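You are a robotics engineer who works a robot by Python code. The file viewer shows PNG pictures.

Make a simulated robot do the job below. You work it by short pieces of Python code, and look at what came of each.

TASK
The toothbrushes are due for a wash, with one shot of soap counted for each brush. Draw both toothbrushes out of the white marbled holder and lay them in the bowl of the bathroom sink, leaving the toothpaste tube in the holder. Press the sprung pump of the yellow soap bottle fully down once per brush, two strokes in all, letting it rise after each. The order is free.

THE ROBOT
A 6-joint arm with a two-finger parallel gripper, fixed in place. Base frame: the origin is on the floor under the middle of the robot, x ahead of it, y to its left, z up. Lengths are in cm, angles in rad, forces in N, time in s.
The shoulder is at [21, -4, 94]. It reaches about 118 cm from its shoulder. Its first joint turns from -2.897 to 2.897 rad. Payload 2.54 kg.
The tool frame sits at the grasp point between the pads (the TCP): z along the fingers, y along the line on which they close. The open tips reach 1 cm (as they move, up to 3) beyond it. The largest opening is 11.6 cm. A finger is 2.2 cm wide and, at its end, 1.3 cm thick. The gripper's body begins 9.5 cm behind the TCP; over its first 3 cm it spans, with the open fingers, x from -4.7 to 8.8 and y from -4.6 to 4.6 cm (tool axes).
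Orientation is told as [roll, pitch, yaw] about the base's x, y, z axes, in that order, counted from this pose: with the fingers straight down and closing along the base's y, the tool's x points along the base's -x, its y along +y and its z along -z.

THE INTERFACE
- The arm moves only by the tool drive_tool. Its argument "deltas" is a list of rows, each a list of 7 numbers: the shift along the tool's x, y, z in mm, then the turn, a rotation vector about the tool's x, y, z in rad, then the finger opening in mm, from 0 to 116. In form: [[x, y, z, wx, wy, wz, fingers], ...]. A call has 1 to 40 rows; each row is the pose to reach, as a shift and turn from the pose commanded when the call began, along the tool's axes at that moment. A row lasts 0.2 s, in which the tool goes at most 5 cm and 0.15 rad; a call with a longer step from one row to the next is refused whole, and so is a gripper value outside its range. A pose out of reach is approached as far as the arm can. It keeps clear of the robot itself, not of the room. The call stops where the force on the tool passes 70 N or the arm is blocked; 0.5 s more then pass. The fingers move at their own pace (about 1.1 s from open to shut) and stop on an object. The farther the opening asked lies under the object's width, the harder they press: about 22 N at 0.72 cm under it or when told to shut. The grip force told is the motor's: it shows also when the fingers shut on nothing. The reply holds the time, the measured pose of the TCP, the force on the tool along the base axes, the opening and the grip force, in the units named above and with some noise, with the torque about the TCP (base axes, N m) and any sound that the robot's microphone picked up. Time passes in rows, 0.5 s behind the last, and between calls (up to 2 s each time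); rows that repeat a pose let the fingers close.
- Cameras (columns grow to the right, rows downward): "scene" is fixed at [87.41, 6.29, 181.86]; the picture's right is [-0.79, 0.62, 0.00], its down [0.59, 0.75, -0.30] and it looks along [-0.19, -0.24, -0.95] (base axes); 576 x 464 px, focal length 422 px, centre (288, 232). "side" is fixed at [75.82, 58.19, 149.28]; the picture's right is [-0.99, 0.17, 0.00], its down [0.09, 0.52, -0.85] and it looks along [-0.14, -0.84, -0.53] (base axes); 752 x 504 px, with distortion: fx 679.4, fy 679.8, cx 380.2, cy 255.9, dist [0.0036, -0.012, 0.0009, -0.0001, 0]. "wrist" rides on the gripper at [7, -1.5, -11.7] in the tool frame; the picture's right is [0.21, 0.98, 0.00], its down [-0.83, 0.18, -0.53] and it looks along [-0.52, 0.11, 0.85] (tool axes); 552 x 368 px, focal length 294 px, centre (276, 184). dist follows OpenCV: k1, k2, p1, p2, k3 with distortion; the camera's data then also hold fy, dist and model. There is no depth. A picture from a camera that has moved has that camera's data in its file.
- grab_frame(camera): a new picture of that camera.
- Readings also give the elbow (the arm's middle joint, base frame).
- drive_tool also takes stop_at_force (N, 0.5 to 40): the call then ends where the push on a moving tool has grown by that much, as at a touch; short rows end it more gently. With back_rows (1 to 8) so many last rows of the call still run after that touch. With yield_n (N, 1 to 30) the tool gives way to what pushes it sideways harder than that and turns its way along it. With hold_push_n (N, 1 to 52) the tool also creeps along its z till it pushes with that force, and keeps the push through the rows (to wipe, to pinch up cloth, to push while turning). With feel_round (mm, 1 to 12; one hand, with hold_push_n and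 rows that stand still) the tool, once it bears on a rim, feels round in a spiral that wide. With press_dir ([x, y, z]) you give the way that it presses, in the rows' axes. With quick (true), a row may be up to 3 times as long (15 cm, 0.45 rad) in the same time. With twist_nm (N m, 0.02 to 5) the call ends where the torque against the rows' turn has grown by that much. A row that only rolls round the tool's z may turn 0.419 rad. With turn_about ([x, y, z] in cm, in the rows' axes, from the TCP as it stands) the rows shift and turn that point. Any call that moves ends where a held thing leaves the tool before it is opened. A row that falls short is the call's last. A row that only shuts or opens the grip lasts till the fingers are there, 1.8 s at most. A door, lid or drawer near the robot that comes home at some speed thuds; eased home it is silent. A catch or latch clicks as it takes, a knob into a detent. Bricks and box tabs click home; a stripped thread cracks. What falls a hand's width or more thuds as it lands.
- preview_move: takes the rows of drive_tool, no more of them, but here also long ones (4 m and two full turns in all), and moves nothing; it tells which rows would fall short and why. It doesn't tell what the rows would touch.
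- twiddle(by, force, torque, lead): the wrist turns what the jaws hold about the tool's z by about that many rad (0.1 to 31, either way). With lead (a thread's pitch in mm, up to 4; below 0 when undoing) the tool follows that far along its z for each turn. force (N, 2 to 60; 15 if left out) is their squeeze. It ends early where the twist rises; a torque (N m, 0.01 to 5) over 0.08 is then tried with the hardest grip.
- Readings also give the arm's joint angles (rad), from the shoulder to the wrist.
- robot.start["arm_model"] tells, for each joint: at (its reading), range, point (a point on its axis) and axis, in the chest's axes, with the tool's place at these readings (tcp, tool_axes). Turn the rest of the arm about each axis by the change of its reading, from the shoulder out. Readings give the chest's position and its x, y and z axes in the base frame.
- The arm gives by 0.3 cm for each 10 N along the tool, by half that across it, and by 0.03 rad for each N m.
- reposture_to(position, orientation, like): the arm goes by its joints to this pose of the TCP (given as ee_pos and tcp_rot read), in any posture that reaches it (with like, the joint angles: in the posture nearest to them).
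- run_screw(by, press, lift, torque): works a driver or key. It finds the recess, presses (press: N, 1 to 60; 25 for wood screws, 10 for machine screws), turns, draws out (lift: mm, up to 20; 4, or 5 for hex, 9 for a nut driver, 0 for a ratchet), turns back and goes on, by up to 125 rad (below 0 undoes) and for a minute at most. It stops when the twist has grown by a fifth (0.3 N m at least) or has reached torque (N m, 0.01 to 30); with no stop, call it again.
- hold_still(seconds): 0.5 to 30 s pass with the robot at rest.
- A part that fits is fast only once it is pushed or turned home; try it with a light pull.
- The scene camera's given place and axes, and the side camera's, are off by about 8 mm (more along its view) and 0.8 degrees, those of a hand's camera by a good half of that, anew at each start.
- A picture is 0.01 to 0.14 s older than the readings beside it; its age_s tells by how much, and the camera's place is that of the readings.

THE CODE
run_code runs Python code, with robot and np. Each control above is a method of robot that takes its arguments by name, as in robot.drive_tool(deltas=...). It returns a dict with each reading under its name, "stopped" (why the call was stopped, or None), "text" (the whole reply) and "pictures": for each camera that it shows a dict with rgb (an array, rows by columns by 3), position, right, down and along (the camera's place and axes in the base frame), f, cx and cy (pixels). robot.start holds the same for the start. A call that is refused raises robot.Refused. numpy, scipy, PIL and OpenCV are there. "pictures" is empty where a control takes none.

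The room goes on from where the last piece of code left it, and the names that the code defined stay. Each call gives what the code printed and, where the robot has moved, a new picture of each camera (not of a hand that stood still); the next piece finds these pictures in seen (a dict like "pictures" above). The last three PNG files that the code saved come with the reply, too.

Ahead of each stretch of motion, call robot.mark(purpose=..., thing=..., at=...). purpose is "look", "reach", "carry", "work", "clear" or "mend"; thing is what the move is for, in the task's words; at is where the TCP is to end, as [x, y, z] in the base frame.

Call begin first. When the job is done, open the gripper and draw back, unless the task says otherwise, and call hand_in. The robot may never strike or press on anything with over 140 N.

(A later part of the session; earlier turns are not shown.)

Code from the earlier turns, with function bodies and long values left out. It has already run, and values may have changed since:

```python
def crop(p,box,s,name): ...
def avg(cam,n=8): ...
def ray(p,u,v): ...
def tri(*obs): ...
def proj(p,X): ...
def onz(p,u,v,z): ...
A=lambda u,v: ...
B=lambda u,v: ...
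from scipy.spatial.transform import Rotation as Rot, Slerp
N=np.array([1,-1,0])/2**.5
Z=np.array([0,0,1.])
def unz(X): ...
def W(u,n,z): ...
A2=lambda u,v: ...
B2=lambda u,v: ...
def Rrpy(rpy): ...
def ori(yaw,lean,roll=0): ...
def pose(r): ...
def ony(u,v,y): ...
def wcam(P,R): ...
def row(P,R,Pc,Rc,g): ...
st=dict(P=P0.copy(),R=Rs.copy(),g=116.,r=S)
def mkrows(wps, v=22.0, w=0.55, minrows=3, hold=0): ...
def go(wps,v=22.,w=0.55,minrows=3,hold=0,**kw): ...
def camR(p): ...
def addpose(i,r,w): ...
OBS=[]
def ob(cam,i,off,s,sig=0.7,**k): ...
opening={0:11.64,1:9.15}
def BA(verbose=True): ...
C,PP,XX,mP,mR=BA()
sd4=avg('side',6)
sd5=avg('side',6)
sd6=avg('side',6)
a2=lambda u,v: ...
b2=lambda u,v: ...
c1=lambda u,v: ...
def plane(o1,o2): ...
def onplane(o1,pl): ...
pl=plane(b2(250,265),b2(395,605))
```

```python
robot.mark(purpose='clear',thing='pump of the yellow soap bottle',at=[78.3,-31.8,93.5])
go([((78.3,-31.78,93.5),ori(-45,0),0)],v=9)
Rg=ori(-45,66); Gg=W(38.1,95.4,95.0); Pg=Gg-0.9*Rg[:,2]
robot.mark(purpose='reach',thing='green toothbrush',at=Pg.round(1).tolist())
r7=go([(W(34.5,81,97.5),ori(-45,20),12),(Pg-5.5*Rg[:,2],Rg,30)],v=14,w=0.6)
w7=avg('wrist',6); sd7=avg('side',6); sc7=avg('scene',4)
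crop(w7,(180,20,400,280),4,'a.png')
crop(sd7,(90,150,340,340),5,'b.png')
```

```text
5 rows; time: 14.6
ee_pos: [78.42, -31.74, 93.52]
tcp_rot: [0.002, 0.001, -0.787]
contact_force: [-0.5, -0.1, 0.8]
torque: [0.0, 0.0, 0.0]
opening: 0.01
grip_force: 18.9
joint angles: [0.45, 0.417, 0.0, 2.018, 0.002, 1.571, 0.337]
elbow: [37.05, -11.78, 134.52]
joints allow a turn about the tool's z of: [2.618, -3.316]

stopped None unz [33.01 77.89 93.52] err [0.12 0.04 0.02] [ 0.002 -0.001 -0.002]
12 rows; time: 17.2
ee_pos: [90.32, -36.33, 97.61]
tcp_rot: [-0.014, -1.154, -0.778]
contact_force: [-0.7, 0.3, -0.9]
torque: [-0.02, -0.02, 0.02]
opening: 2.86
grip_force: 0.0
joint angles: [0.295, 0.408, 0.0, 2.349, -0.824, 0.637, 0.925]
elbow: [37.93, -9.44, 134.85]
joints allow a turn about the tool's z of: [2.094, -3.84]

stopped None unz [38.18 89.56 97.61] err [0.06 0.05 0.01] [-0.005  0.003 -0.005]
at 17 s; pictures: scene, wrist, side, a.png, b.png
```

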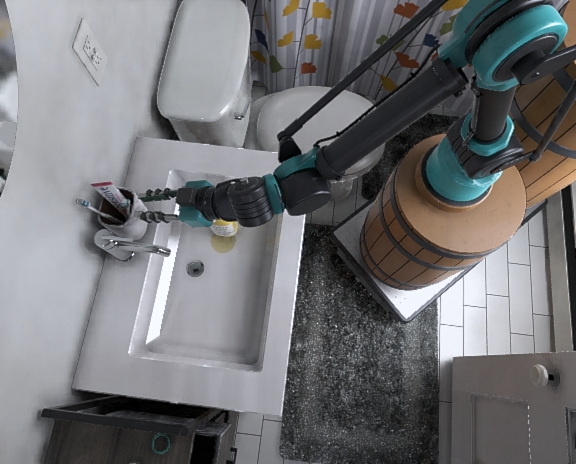

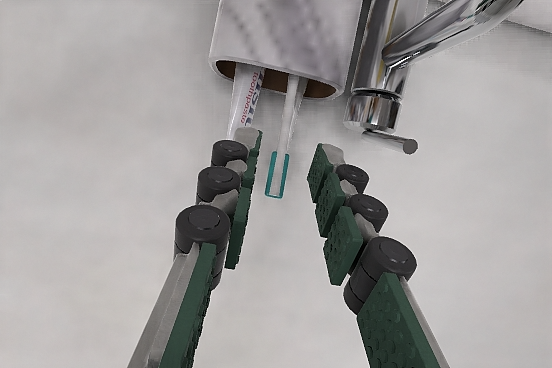

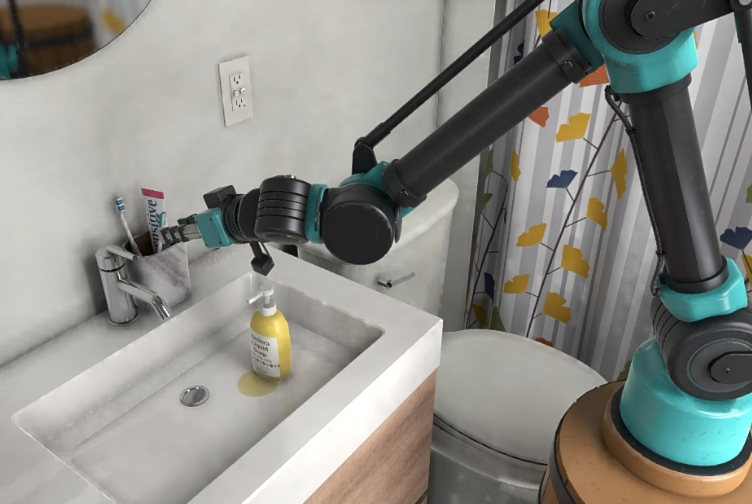

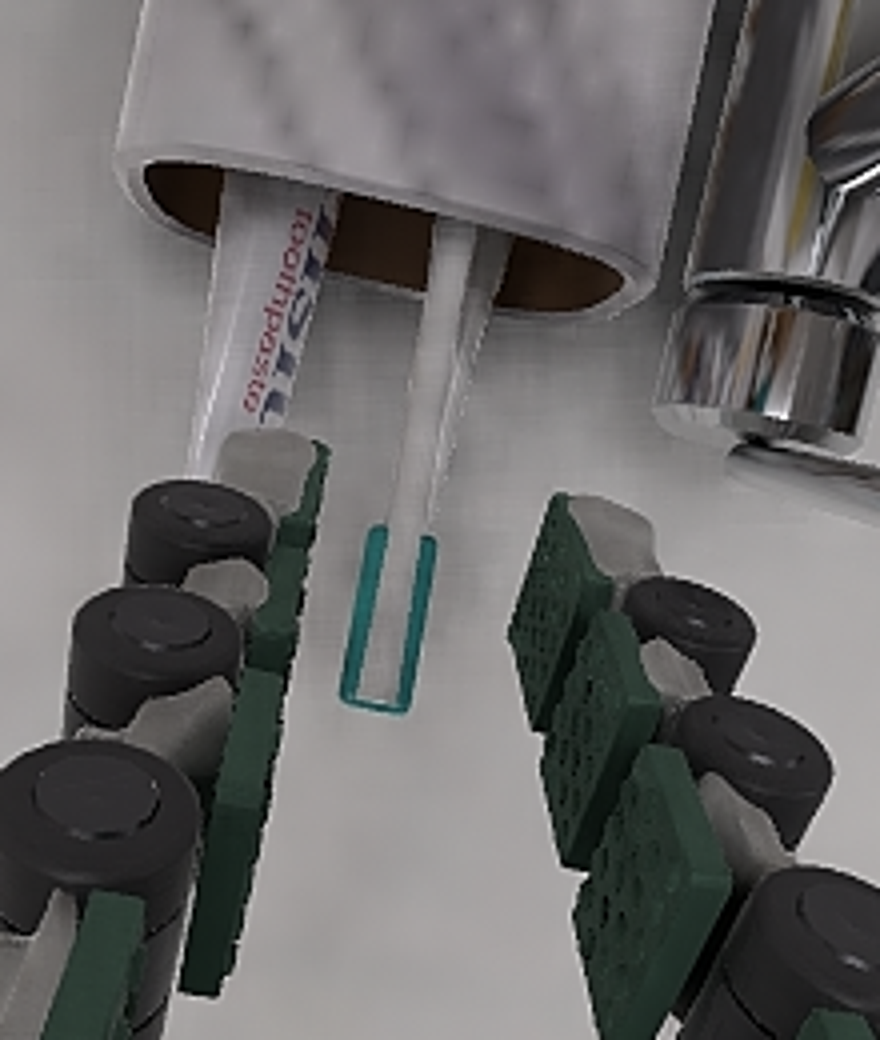

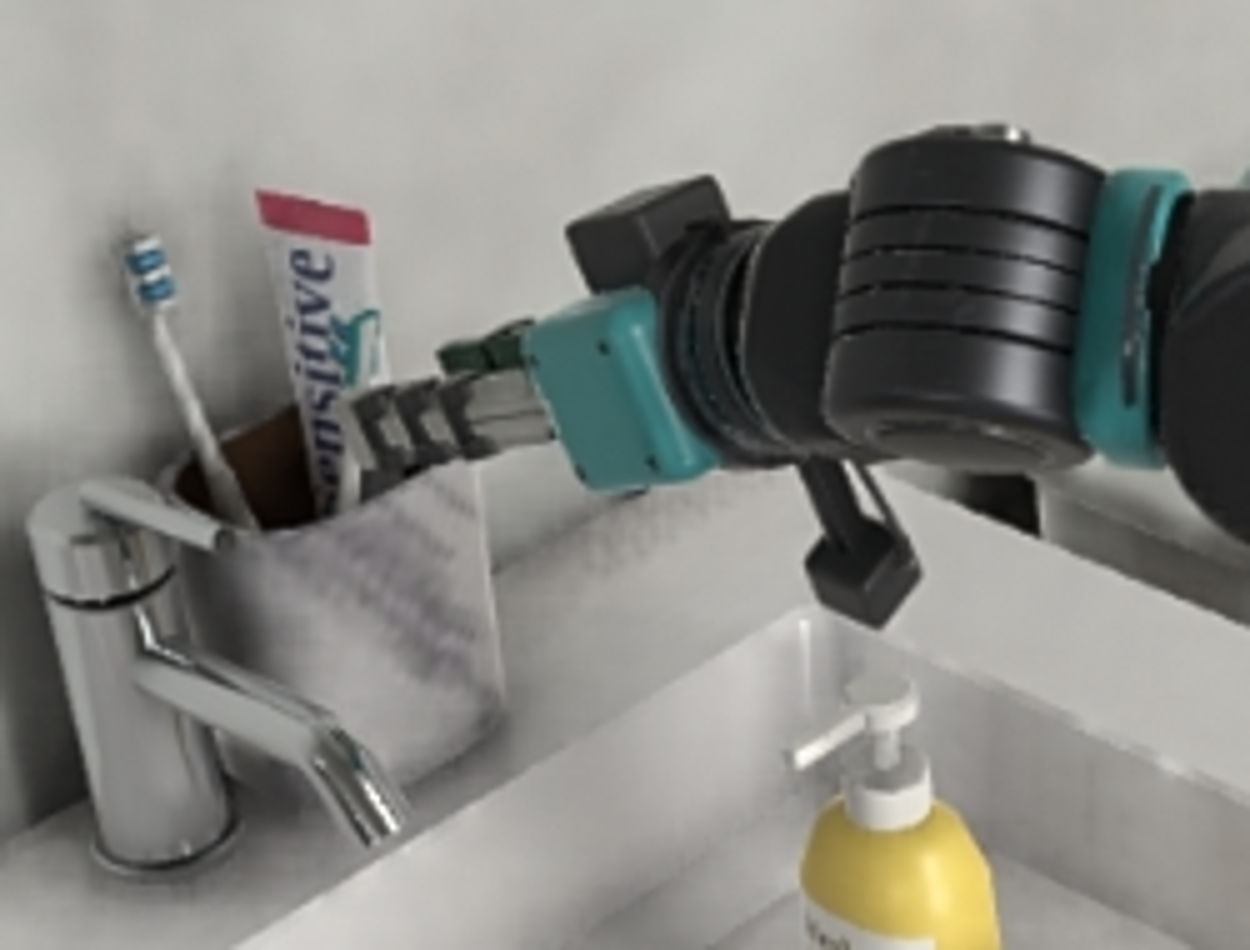

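```python
addpose(7,r7,w7); opening[7]=2.86
ob('wrist',7,(180,20),4,0.8,green=(375,708),gbase=(405,531),F_Lpt=(331,442),F_Lpr=(308,522),F_Rpt=(556,491),F_Rmt=(508,632),F_Rpr=(585,581),F_Rmr=(533,728))
ob('wrist',7,(0,0),1,1.,lever=(410.5,147))
ob('wrist',1,(195,220),7,1.,gbase=(432,733))
ob('side',0,(90,180),8,0.8,gbase=(587,368))
ob('side',7,(90,150),5,.6,T_s0=(605,347),T_s1=(654,465),T_s2=(533,360),T_s3=(582,477))
C,PP,XX,mP,mR=BA(); print(unz(PP[7][0]))
c7=lambda u,v:(C['wrist',7],180+u/4,20+v/4)
pl=plane(b2(592,275),b2(556,570))
print('green',[unz(onplane(c7(*q),pl)) for q in[(376,700),(407,530),(432,370),(455,225)]])
pl=plane(b2(250,265),b2(395,605))
print('blue',[unz(onplane(c7(*q),pl)) for q in[(490,240),(465,350),(428,500)]])
```

```text
7 [ 90.32 -36.33  97.61] [ 90.29 -36.4   97.62]
cam [[ 0.66  -0.159 -0.592  0.009  0.009 -0.   ]
 [ 0.112  0.265 -0.158 -0.003  0.016  0.005]
 [-0.413 -0.452  0.82   0.003  0.003 -0.006]] tool [  1.7    4.27 -14.36 -10.93   1.06   2.34   0.08  -0.07] tips {0: np.float64(0.98), 1: np.float64(2.02), 2: np.float64(2.66), 7: np.float64(2.97)}
blueneck [100.76 -44.95  96.55] [ 39.46 103.04  96.55] [0.15 0.21 0.18]
bluetip [101.53 -46.23  98.87] [ 39.1  104.48  98.87] [0.15 0.33 0.25]
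c1 [ 49.31 -31.07  79.88] [12.9  56.84 79.88] [0.25 0.48 0.54]
c2 [94.79 14.27 79.65] [77.12 56.93 79.65] [0.34 0.23 0.49]
drain [ 91.12 -27.46  71.4 ] [45.01 83.85 71.4 ] [0.14 0.14 0.23]
gbase [ 93.67 -39.83  96.41] [38.07 94.4  96.41] [0.13 0.12 0.1 ]
green [ 93.17 -39.33  99.  ] [38.07 93.69 99.  ] [0.1 0.1 0.1]
lever [ 97.46 -33.85  94.55] [44.98 92.85 94.55] [0.11 0.09 0.1 ]
nozzle [ 81.1  -28.89  88.19] [36.92 77.77 88.19] [0.08 0.07 0.16]
pump [ 78.32 -31.78  88.61] [32.91 77.85 88.61] [0.07 0.08 0.17]
tap [102.46 -38.7   92.93] [45.09 99.81 92.93] [0.14 0.17 0.18]
tubeL [ 97.43 -47.04  99.83] [ 35.63 102.15  99.83] [0.13 0.28 0.22]
tubeR [ 93.67 -45.05  99.75] [34.38 98.09 99.75] [0.12 0.26 0.22]
rms 0.67 [(('scene', 0, 'green'), array([0.3, 2.8])), (('side', 0, 'T_s1'), array([3.2, 0.1])), (('wrist', 0, 'F_Rmr'), array([-2.1,  0.6])), (('wrist', 7, 'F_Lpr'), array([2.5, 0.5]))]
[38.12 89.57 97.64]
green [array([38.08, 93.63, 98.86]), array([38.1 , 94.53, 96.39]), array([38.07, 95.49, 93.91]), array([38.04, 96.42, 91.51])]
blue [array([ 39.24, 101.23,  90.52]), array([ 39.3 , 101.92,  92.64]), array([ 39.34, 103.06,  95.82])]
at 17 s; pictures: none, as the robot has not moved
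```

```python
Gg=W(38.08,95.35,94.3); Pg=Gg-1.6*Rg[:,2]
robot.mark(purpose='reach',thing='green toothbrush',at=Pg.round(1).tolist())
def go_grip(wps,g,n=3,**kw):
    rows=mkrows(wps,**kw); rows+= [rows[-1][:6]+[g]]*n
    r=robot.drive_tool(deltas=rows); Pm,Rm=pose(r); st['r']=r; st['g']=g
    if r['stopped']: st['P'],st['R']=Pm,Rm
    else: st['P'],st['R']=np.array(wps[-1][0],float),wps[-1][1]
    print(r['text'].split('chest position')[0]); print('stopped',r['stopped'],'unz',unz(Pm),'err',(Pm-np.array(wps[-1][0])).round(2))
    return r
r8=go_grip([(Pg,Rg,30)],0,n=2,v=7)
w8=avg('wrist',4); sd8=avg('side',6); sc8=avg('scene',4)
crop(w8,(180,20,400,280),4,'a.png')
crop(sd8,(90,170,250,320),7,'b.png')
crop(sc8,(70,170,190,270),8,'c.png')
```

```text
time: 19.7
ee_pos: [93.38, -39.48, 94.88]
tcp_rot: [-0.015, -1.15, -0.778]
contact_force: [-0.9, -0.7, -0.4]
mean force: [-0.04, -0.01, -0.15]
torque: [-0.01, -0.05, 0.01]
opening: 1.12
grip_force: 22.0
joint angles: [0.33, 0.518, 0.0, 2.363, -0.789, 0.613, 0.883]
elbow: [41.8, -11.29, 132.74]
joints allow a turn about the tool's z of: [2.094, -3.84]

stopped None unz [38.11 93.95 94.88] err [ 0.06 -0.02 -0.07]
at 20 s; pictures: scene, wrist, side, a.png, b.png, c.png
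```

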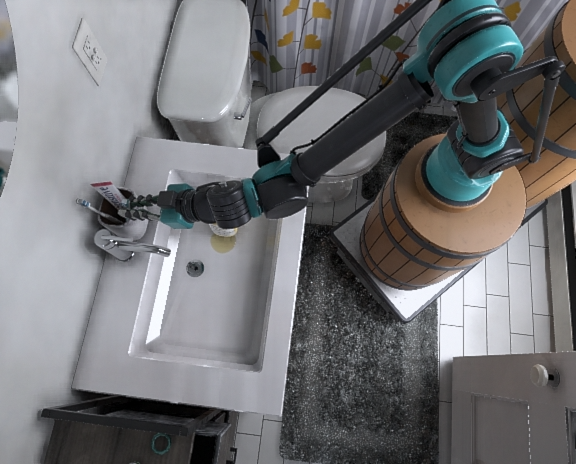

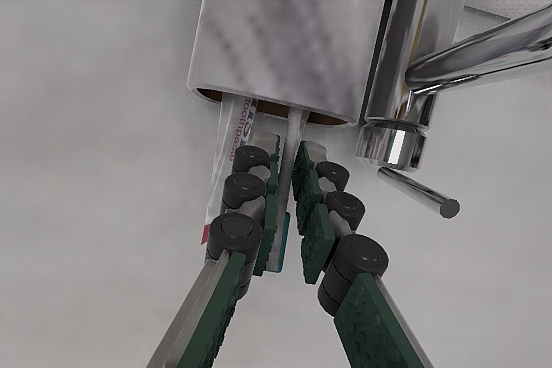

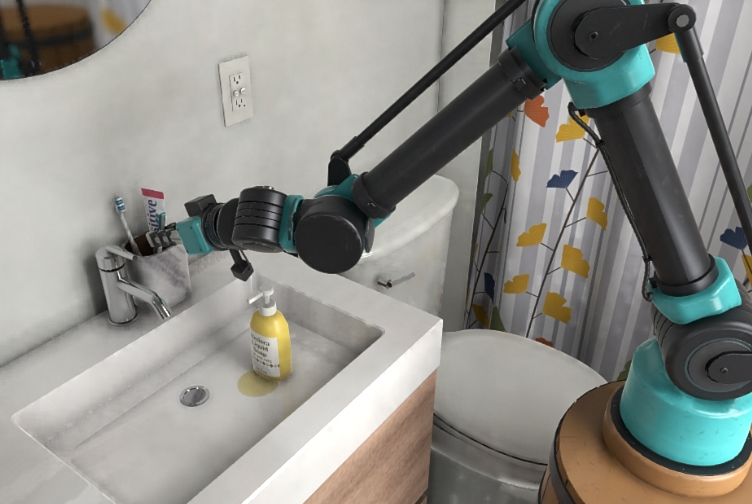

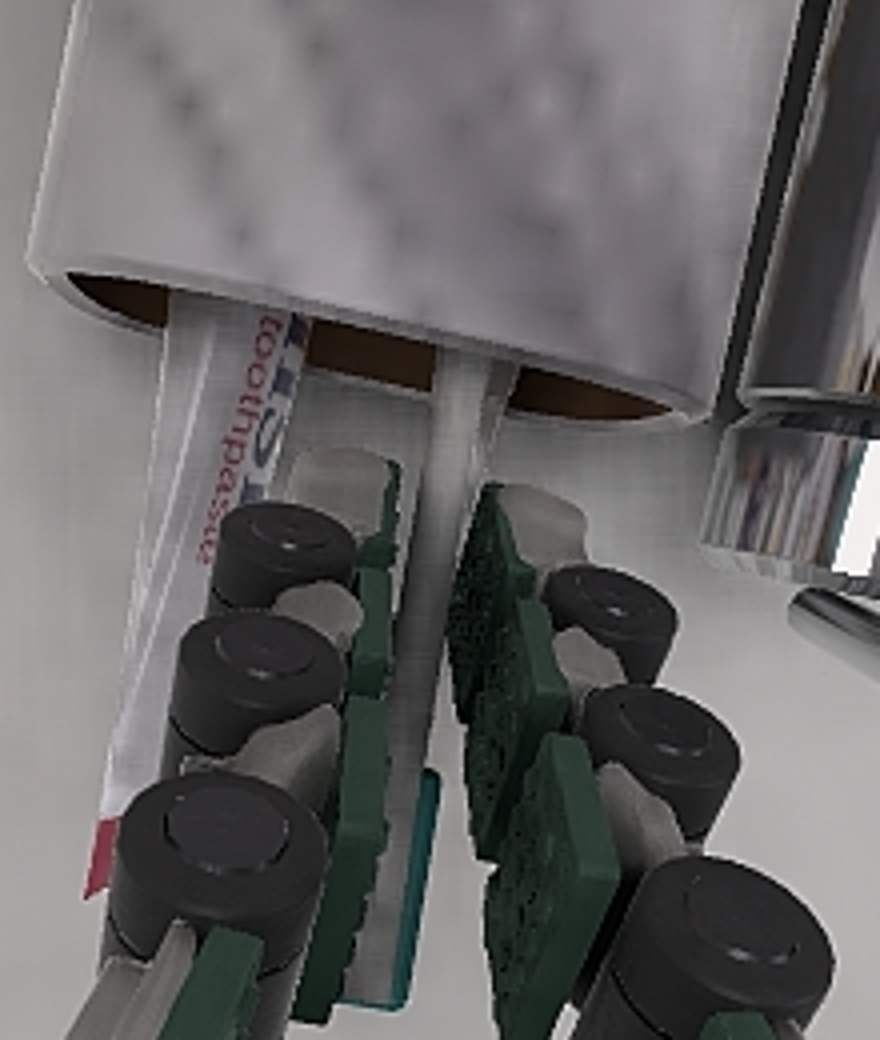

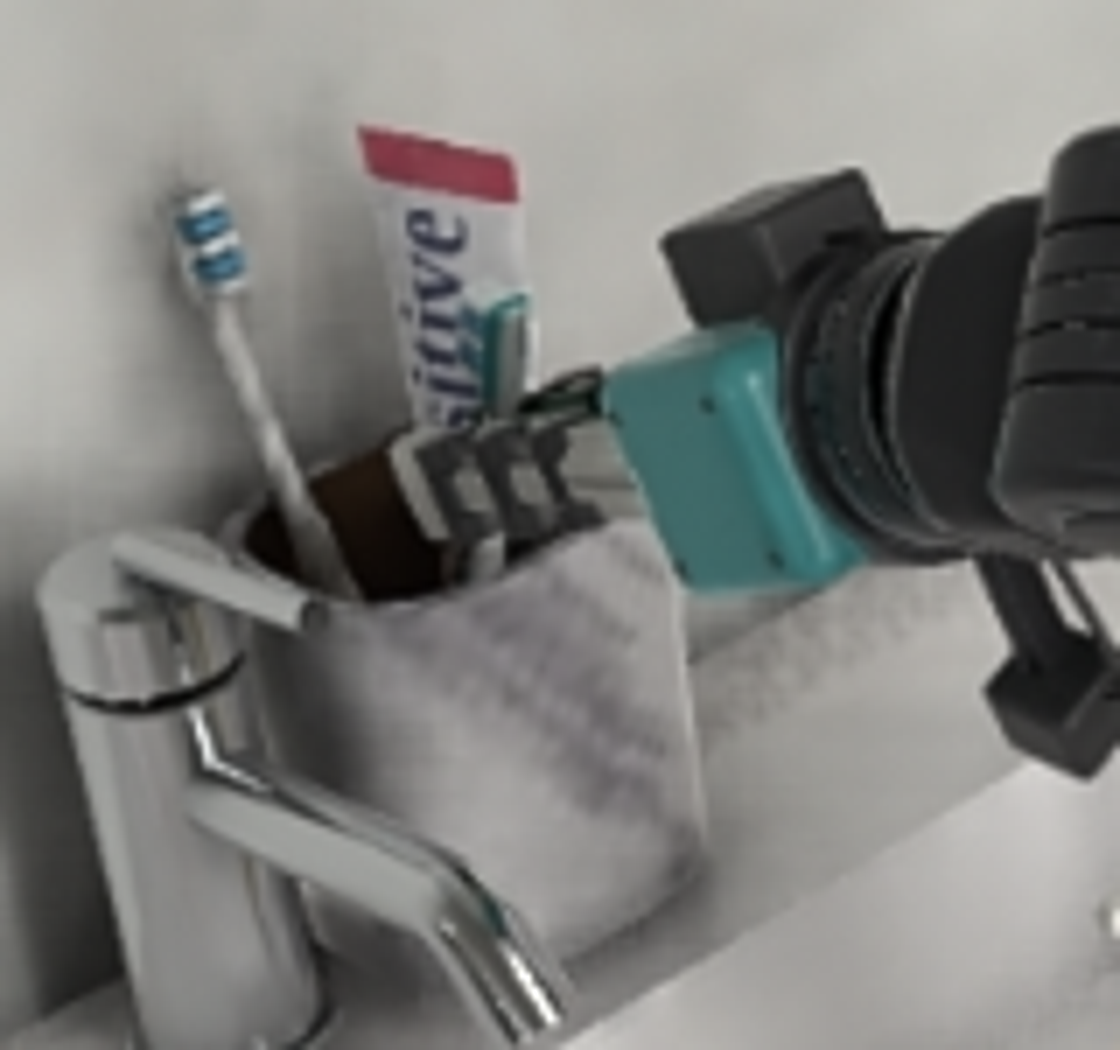

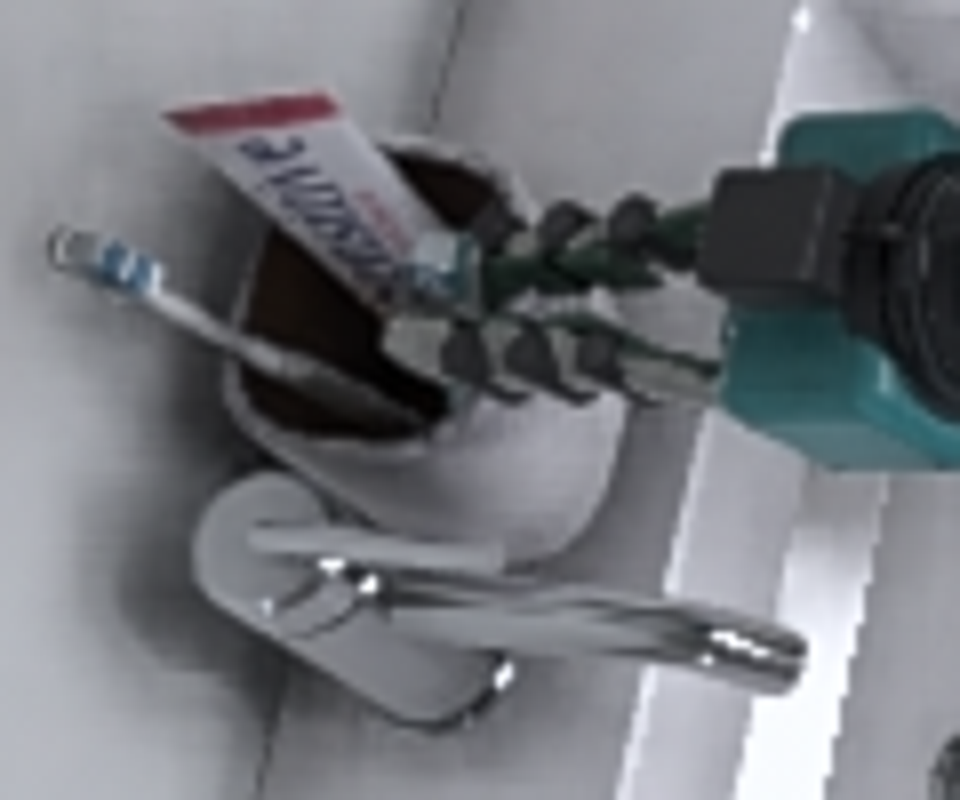

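```python
Pl=Pg+W(0,-4.3,13.5)
robot.mark(purpose='carry',thing='green toothbrush',at=Pl.round(1).tolist())
r9=go([(Pl,Rg,0)],v=9)
w9=avg('wrist',6); sd9=avg('side',6); sc9=avg('scene',6)
crop(w9,(180,0,400,280),4,'a.png')
crop(sd9,(80,90,250,320),5,'b.png')
crop(sc9,(50,150,190,270),8,'c.png')
```

```text
10 rows; time: 22.0
ee_pos: [90.31, -36.5, 108.47]
tcp_rot: [-0.015, -1.15, -0.778]
contact_force: [-0.8, -0.6, -0.4]
torque: [0.0, 0.02, -0.02]
opening: 1.12
grip_force: 22.0
joint angles: [0.297, 0.258, 0.0, 2.073, -0.819, 0.637, 0.922]
elbow: [31.73, -7.45, 137.12]
joints allow a turn about the tool's z of: [2.094, -3.84]

stopped None unz [ 38.05  89.67 108.47] err [ 0.03 -0.08  0.02] [-0.003  0.006 -0.006]
at 22 s; pictures: scene, wrist, side, a.png, b.png, c.png
```

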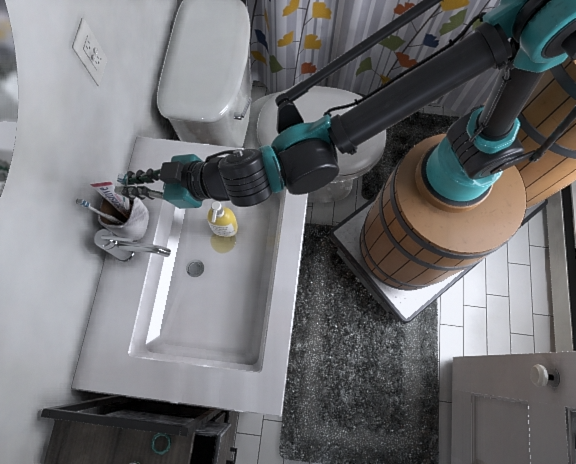

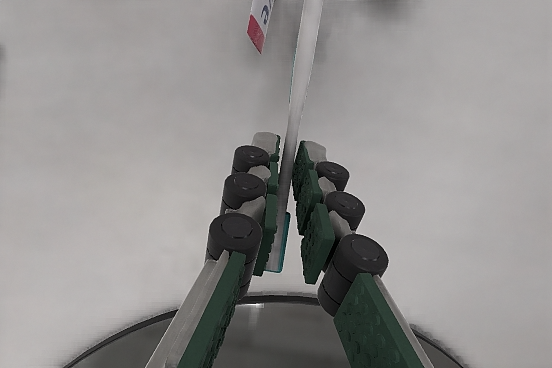

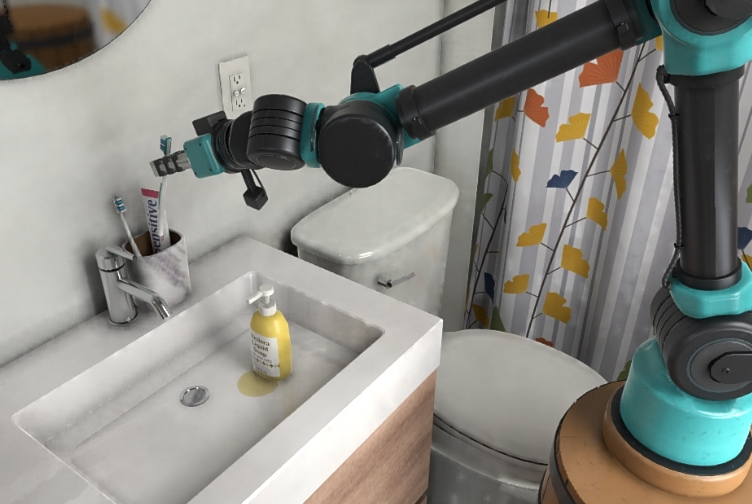

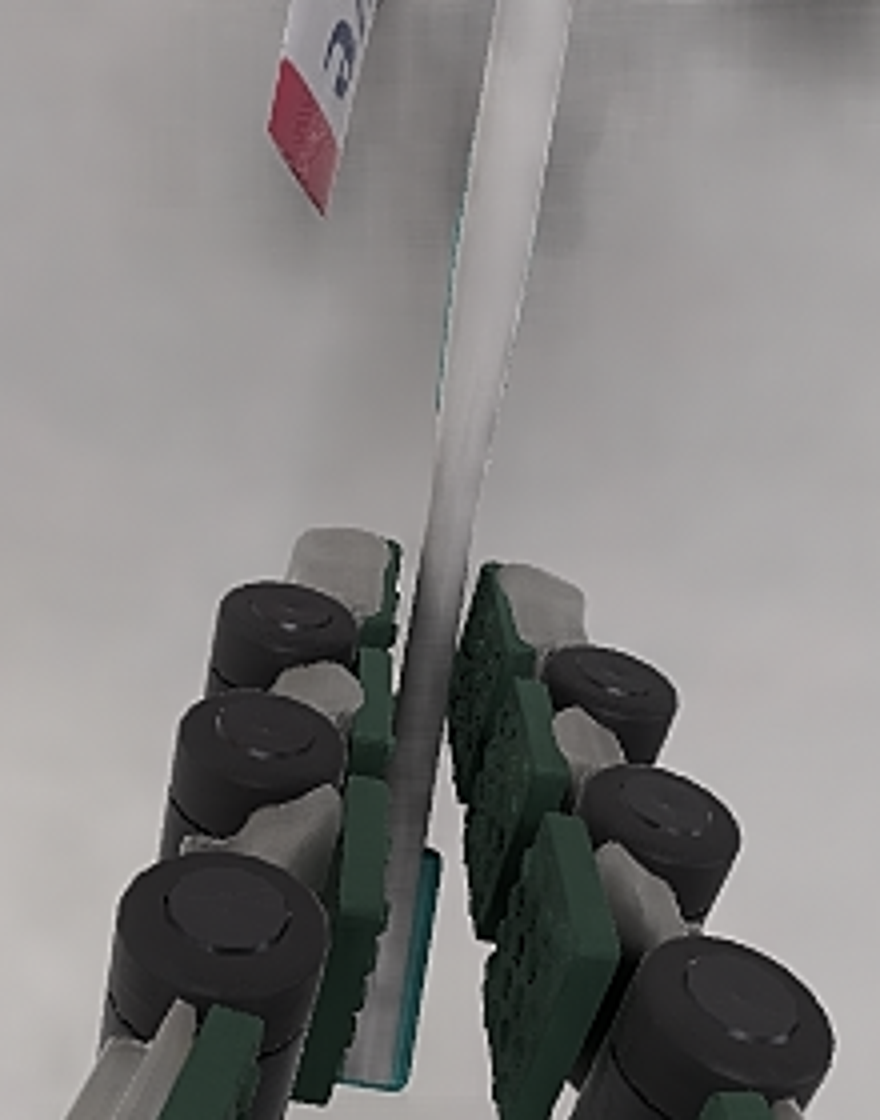

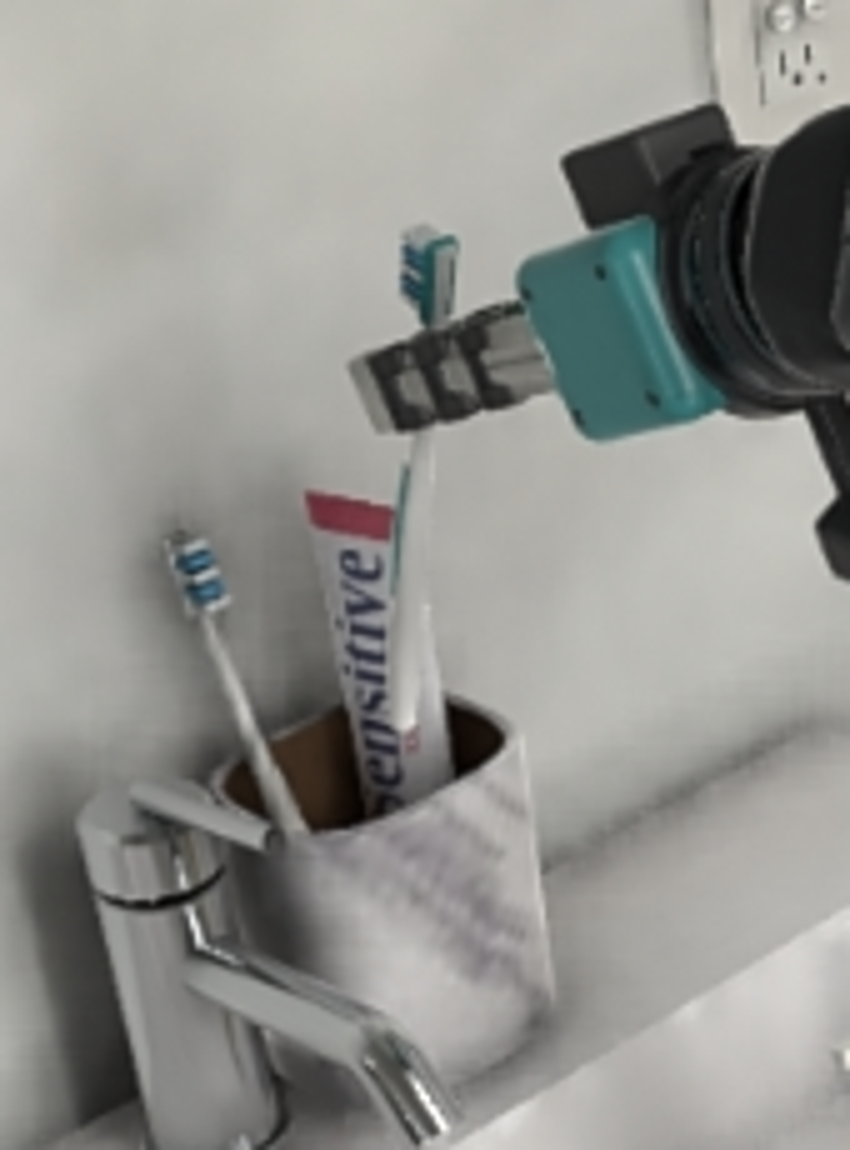

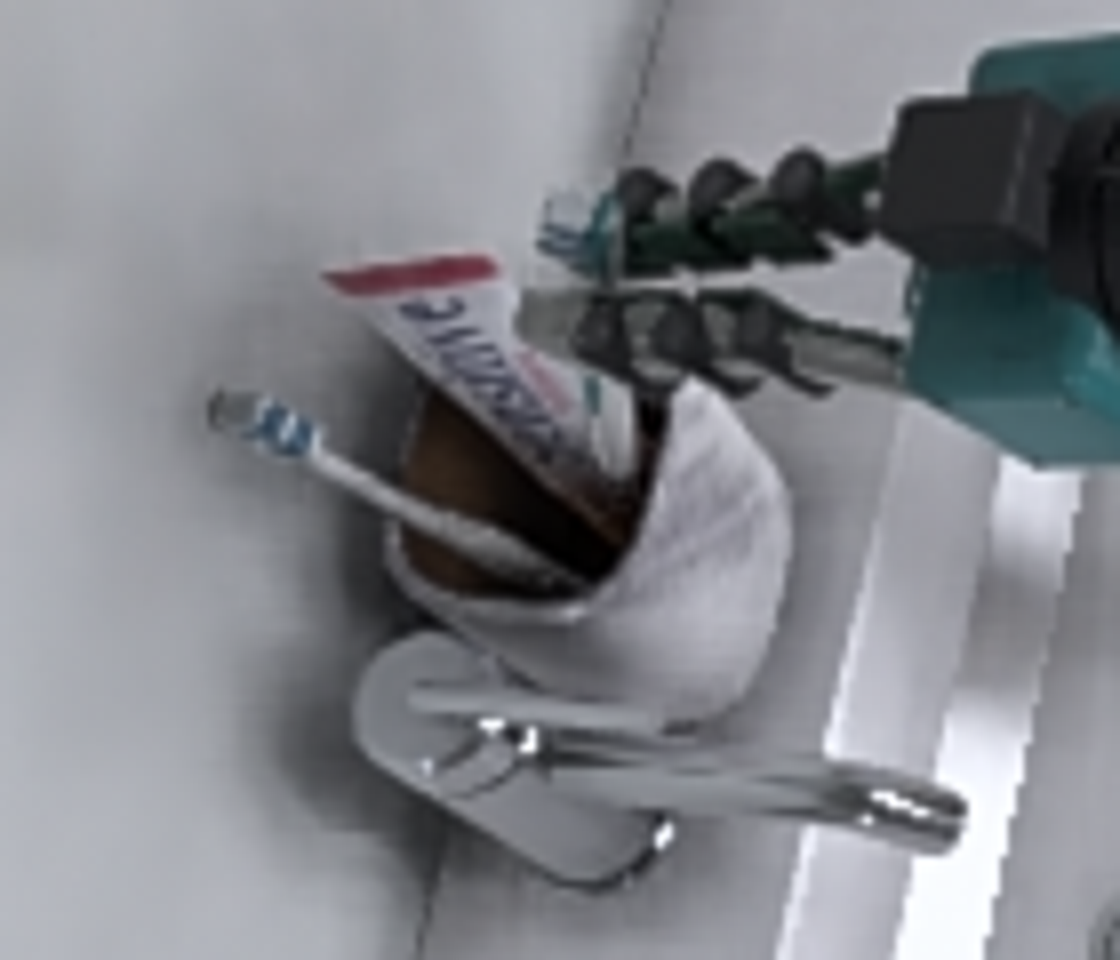

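```python
addpose(9,r9,w9); opening[9]=1.12
ob('wrist',9,(180,0),4,0.8,tubeR=(324,217),tubeL=(268,130),F_Lpt=(400,540),F_Rpt=(484,561))
ob('side',9,(80,90),5,.6,T_s0=(601,272),T_s1=(654,399),T_s2=(528,294),T_s3=(579,418))
C,PP,XX,mP,mR=BA(False); print({k:unz(v) for k,v in XX.items()},{i:round(PP[i][2],2) for i in PP})
P9,R9,_=PP[9]
E,e=tri((C['side'],80+406/5,90+727/5),(C['scene'],50+618/8,150+474/8)); print('end',unz(E),e, unz(onplane((C['side'],80+406/5,90+727/5),(P9,R9[:,1]))))
H,e=tri((C['side'],80+446/5,90+238/5),(C['scene'],50+608/8,150+210/8)); print('head',unz(H),e)
gE=R9.T@(E-P9); gH=R9.T@(H-P9); print(gE,gH)
zc=79.7
print('rim',[unz(onz(C['scene'],*q,zc)) for q in[(171,169),(287,183),(262,372),(128,355)]])
print('wall',[unz(onz(C['scene'],*q,zc)) for q in[(137,137),(127,172),(97,288),(72,388)]],unz(onz(C['side'],245,236,zc)))
print('floor edge w1',[unz(onz(C['wrist',1],q[0]/2,q[1]/2,71.5)) for q in[(425,328),(730,413),(950,205),(890,290),(480,40),(700,115)]])
print('puddle',unz(tri((C['side'],256,384),(C['scene'],223.5,241))[0]))
crop(sc9,(110,150,320,400),4,'a.png')
crop(sd9,(0,250,400,504),3,'b.png')
```

```text
9 [ 90.31 -36.5  108.47] [ 90.31 -36.52 108.41]
{'blueneck': array([ 39.43, 103.06,  96.52]), 'bluetip': array([ 39.04, 104.54,  98.82]), 'c1': array([12.92, 56.82, 79.73]), 'c2': array([77.21, 57.  , 79.61]), 'drain': array([45.04, 83.92, 71.32]), 'gbase': array([38.06, 94.39, 96.39]), 'green': array([38.06, 93.7 , 98.97]), 'lever': array([44.96, 92.88, 94.53]), 'nozzle': array([36.93, 77.8 , 88.11]), 'pump': array([32.92, 77.87, 88.54]), 'tap': array([45.07, 99.85, 92.91]), 'tubeL': array([ 34.14, 103.57,  98.15]), 'tubeR': array([ 35.64,  96.78, 101.38])} {0: np.float64(1.04), 1: np.float64(2.08), 2: np.float64(2.73), 7: np.float64(3.01), 9: np.float64(2.92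)}
end [38.08 95.66 94.21] [0.18, 0.18] [37.96 95.53 94.23]
head [ 38.02  89.47 112.4 ] [0.03, 0.03]
[10.55271024  0.12972885 11.23990158] [-3.53378923 -0.07175258 -1.82498794]
rim [array([20.99, 93.25, 79.7 ]), array([21.26, 62.33, 79.7 ]), array([68.67, 62.47, 79.7 ]), array([68.59, 93.64, 79.7 ])]
wall [array([ 12.73, 104.26,  79.7 ]), array([ 23.26, 104.54,  79.7 ]), array([ 54.25, 104.61,  79.7 ]), array([ 77.05, 104.47,  79.7 ])] [ 12.88 103.75  79.7 ]
floor edge w1 [array([27.17, 89.56, 71.5 ]), array([56.73, 89.7 , 71.5 ]), array([63.7 , 66.43, 71.5 ]), array([63.58, 74.01, 71.5 ]), array([26.4, 66.7, 71.5]), array([42.53, 66.45, 71.5 ])]
puddle [36.8  77.92 71.25]
at 22 s; pictures: a.png, b.png
```

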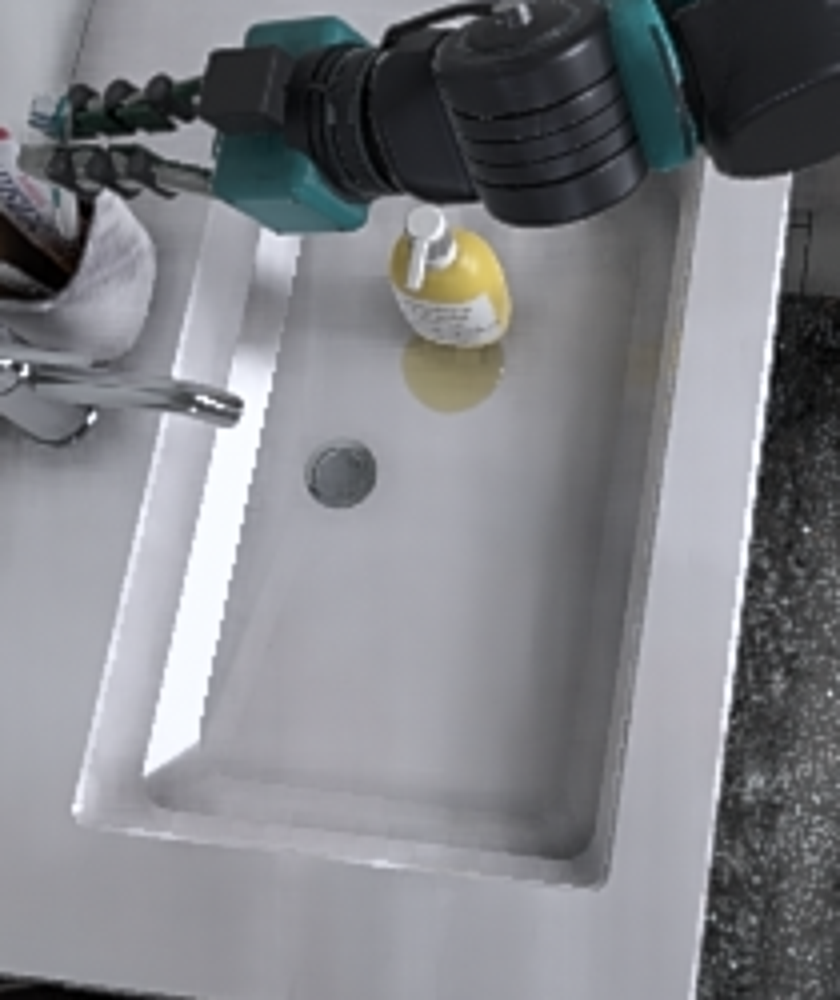

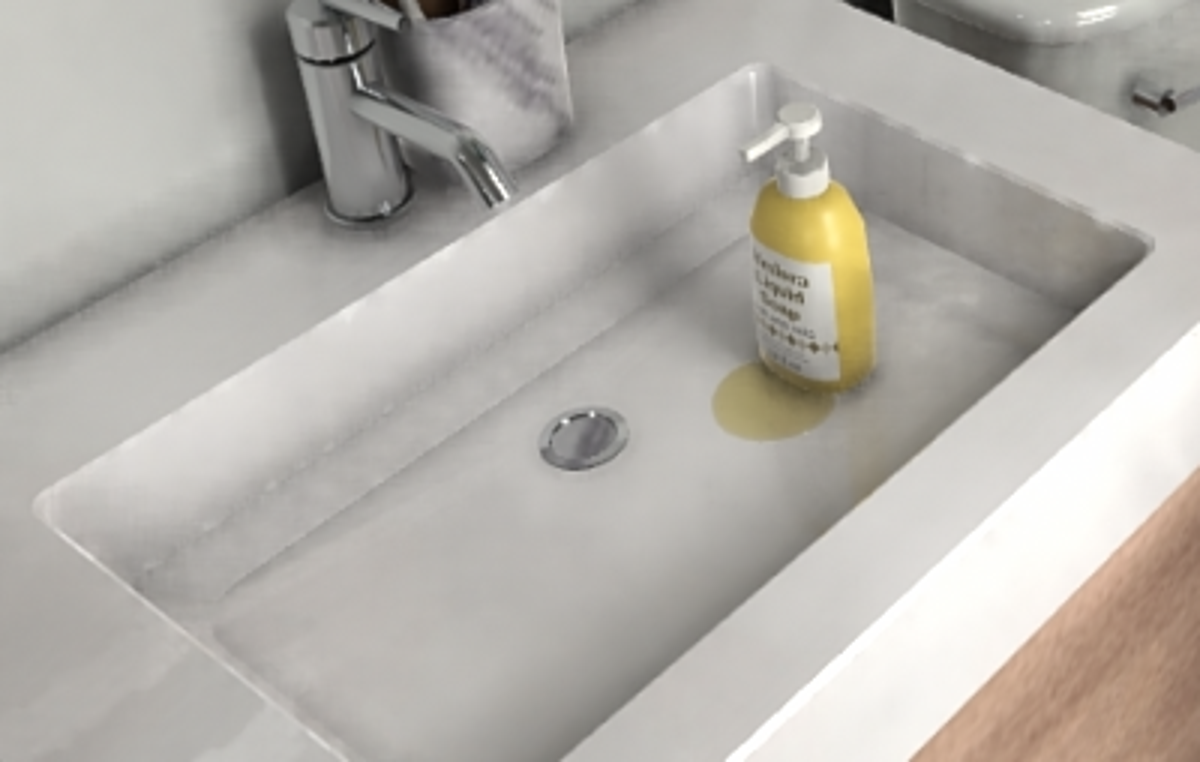

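```python
OBS[:]=[o for o in OBS if not(o[0]=='wrist' and o[1]==9 and o[2].startswith('tube'))]
ob('wrist',9,(180,0),4,0.8,tubeL=(324,217),tubeR=(268,130))
C,PP,XX,mP,mR=BA(False); print({k:unz(v) for k,v in XX.items()},{i:round(PP[i][2],2) for i in PP})
def segd(X,a,b):
    t=np.clip(((X-a)@(b-a))/((b-a)@(b-a)),0,1); return np.linalg.norm(X-a-t[:,None]*(b-a),axis=1)
obst=dict(bottle=(W(32.9,77.9,71),W(32.9,77.9,82),3.7),pump=(W(32.9,77.9,88),W(36.9,77.9,88),1.2),lever=(W(45,92.9,94.5),W(45,100,93.5),.6),tap=(W(45,99.9,80),W(45,99.9,91.5),2.5),spout=(W(45,87.3,86),W(45,91,88.3),1.1),spout2=(W(45,98,88.3),W(45,91,88.3),1.1),tube=(W(34.4,98.1,99.7),W(34.5,98.5,91),.8),tube2=(W(35.6,102.1,99.7),W(35.2,100.8,91),.6),rim=(W(33,96.3,91),W(41,96.3,91),.3))
import itertools
hand=np.array(list(itertools.product([-1.1,1.1],[-1.9,1.9],[2.95]))+list(itertools.product([-1.5,1.5],[-2.7,2.7],[0.5,-2.5,-5]))+list(itertools.product([-2.5,2.5],[-4.5,0,4.5],[-9.5,-15]))+list(itertools.product([-4.7],[-2,2],[-11,-16]))+list(itertools.product([6,9.3],[-3.5,0],[-11,-14])))
def check(wps,E,H,**kw):
    rows=np.array(mkrows(wps,**kw)); br=np.linspace(H,E,10); out={}
    for q in rows:
        P=st['P']+st['R']@q[:3]/10; R=st['R']@Rot.from_rotvec(q[3:6]).as_matrix()
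        for nm,pts in(('brush',br),('hand',hand)):
            X=P+pts@R.T
            for k,(a,b,r) in obst.items(): out[nm,k]=min(out.get((nm,k),99),round(segd(X,a,b).min()-r,1))
            out[nm,'wall']=min(out.get((nm,'wall'),99),round(104.5-(X@N).max(),1))
        print(unz(P),unz(P+R@E))
    print({k:float(v) for k,v in out.items() if v<6}); print(robot.preview_move(deltas=rows.tolist())['text'])
Rp=ori(57,-37); Pp=W(55.3,78,74.7)
def mid(Ra,Rb,t): return Ra@Rot.from_rotvec(t*Rot.from_matrix(Ra.T@Rb).as_rotvec()).as_matrix()
wpsG=[(W(48,81,103),mid(Rg,Rp,.42),0),(W(54.8,78.2,88),mid(Rg,Rp,.85),0),(Pp+2*Z,Rp,0)]
check(wpsG,gE,gH,v=18,w=.62)
```

```text
{'blueneck': array([ 39.44, 103.04,  96.58]), 'bluetip': array([ 39.09, 104.48,  98.91]), 'c1': array([12.93, 56.86, 79.94]), 'c2': array([77.11, 56.95, 79.64]), 'drain': array([45.  , 83.85, 71.46]), 'gbase': array([38.06, 94.4 , 96.44]), 'green': array([38.06, 93.69, 99.03]), 'lever': array([44.96, 92.85, 94.58]), 'nozzle': array([36.91, 77.78, 88.23]), 'pump': array([32.91, 77.85, 88.66]), 'tap': array([45.07, 99.81, 92.97]), 'tubeL': array([ 35.57, 102.18,  99.87]), 'tubeR': array([34.46, 97.99, 99.9 ])} {0: np.float64(0.95), 1: np.float64(1.99), 2: np.float64(2.64), 7: np.float64(2.92), 9: np.float64(2.83)}
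[ 38.32  89.35 108.43] [38.32 95.16 94.15]
[ 39.05  88.63 108.34] [38.64 93.97 93.88]
[ 40.24  87.46 108.1 ] [39.09 92.03 93.42]
[ 41.61  86.13 107.68] [39.52 89.82 92.86]
[ 42.94  84.89 107.12] [39.84 87.76 92.29]
[ 44.21  83.77 106.4 ] [40.05 85.88 91.71]
[ 45.42  82.76 105.55] [40.17 84.22 91.13]
[ 46.57  81.9  104.56] [40.22 82.78 90.53]
[ 47.64  81.2  103.43] [40.2  81.62 89.93]
[ 48.67  80.66 102.16] [40.15 80.71 89.31]
[ 49.74  80.21 100.75] [40.16 80.02 88.67]
[50.8  79.83 99.2 ] [40.22 79.52 87.98]
[51.82 79.5  97.49] [40.32 79.2  87.23]
[52.76 79.21 95.62] [40.42 79.04 86.37]
[53.58 78.92 93.58] [40.51 79.01 85.39]
[54.23 78.64 91.37] [40.56 79.08 84.25]
[54.69 78.33 88.97] [40.54 79.23 82.92]
[54.95 78.04 86.23] [40.44 79.48 81.22]
[55.16 77.96 82.73] [40.41 79.99 78.71]
[55.27 77.98 79.44] [40.42 80.55 76.2 ]
[55.3  78.   77.39] [40.41 80.91 74.61]
[55.3 78.  76.7] [40.41 81.03 74.07]
{('brush', 'bottle'): 4.0, ('brush', 'pump'): 2.5, ('brush', 'lever'): 5.4, ('brush', 'tube'): 4.2, ('brush', 'rim'): 3.1}
every row is in reach
at 22 s; pictures: scene, wrist, side
```

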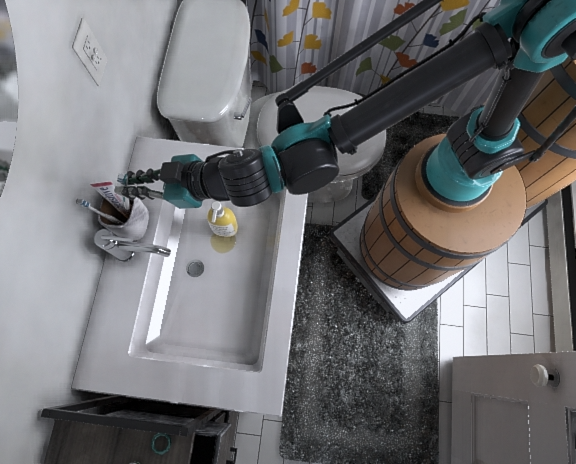

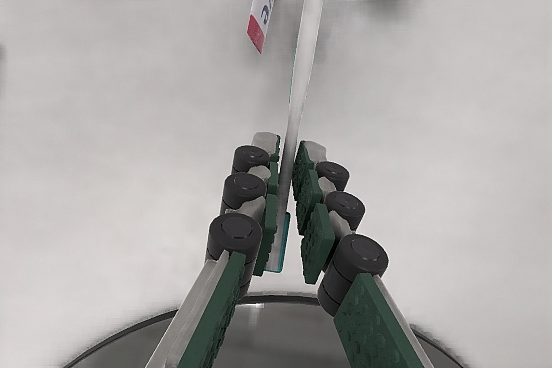

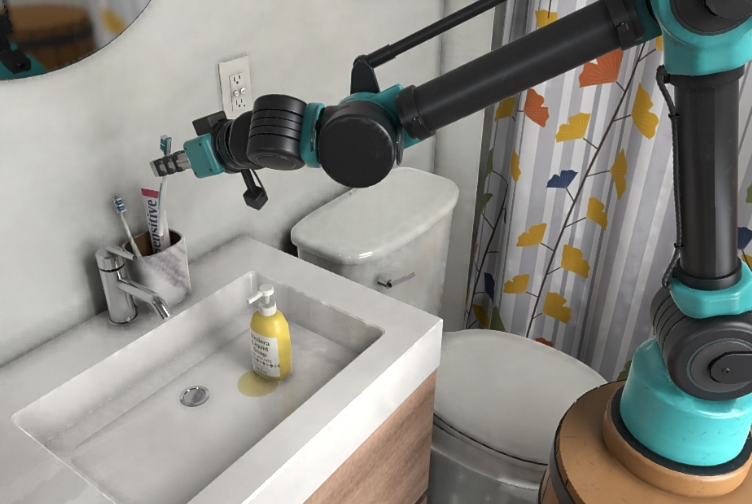

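```python
Pp=W(55.8,78,74.7)
wpsG=[(W(50.3,81,103.5),mid(Rg,Rp,.42),0),(W(55.7,78.2,88),mid(Rg,Rp,.85),0),(Pp+1.8*Z,Rp,0)]
robot.mark(purpose='carry',thing='green toothbrush',at=Pp.round(1).tolist())
r10=go(wpsG,v=18,w=.62)
w10=avg('wrist',4); sd10=avg('side',6); sc10=avg('scene',4)
crop(sd10,(0,250,320,504),4,'b.png')
crop(sc10,(110,180,320,400),5,'c.png')
```

```text
22 rows; time: 27.6
ee_pos: [94.79, -15.68, 76.37]
tcp_rot: [0.002, 0.648, 0.989]
contact_force: [-0.3, -0.1, -0.3]
torque: [0.02, 0.0, 0.01]
opening: 1.12
grip_force: 22.1
joint angles: [-0.007, 1.037, 0.0, 2.131, -0.56, 1.913, -1.082]
elbow: [59.28, -3.79, 116.77]
joints allow a turn about the tool's z of: [4.014, -1.92]

stopped None unz [55.94 78.11 76.37] err [ 0.18  0.02 -0.13] [-0.001  0.003 -0.007]
at 28 s; pictures: scene, wrist, side, b.png, c.png
```

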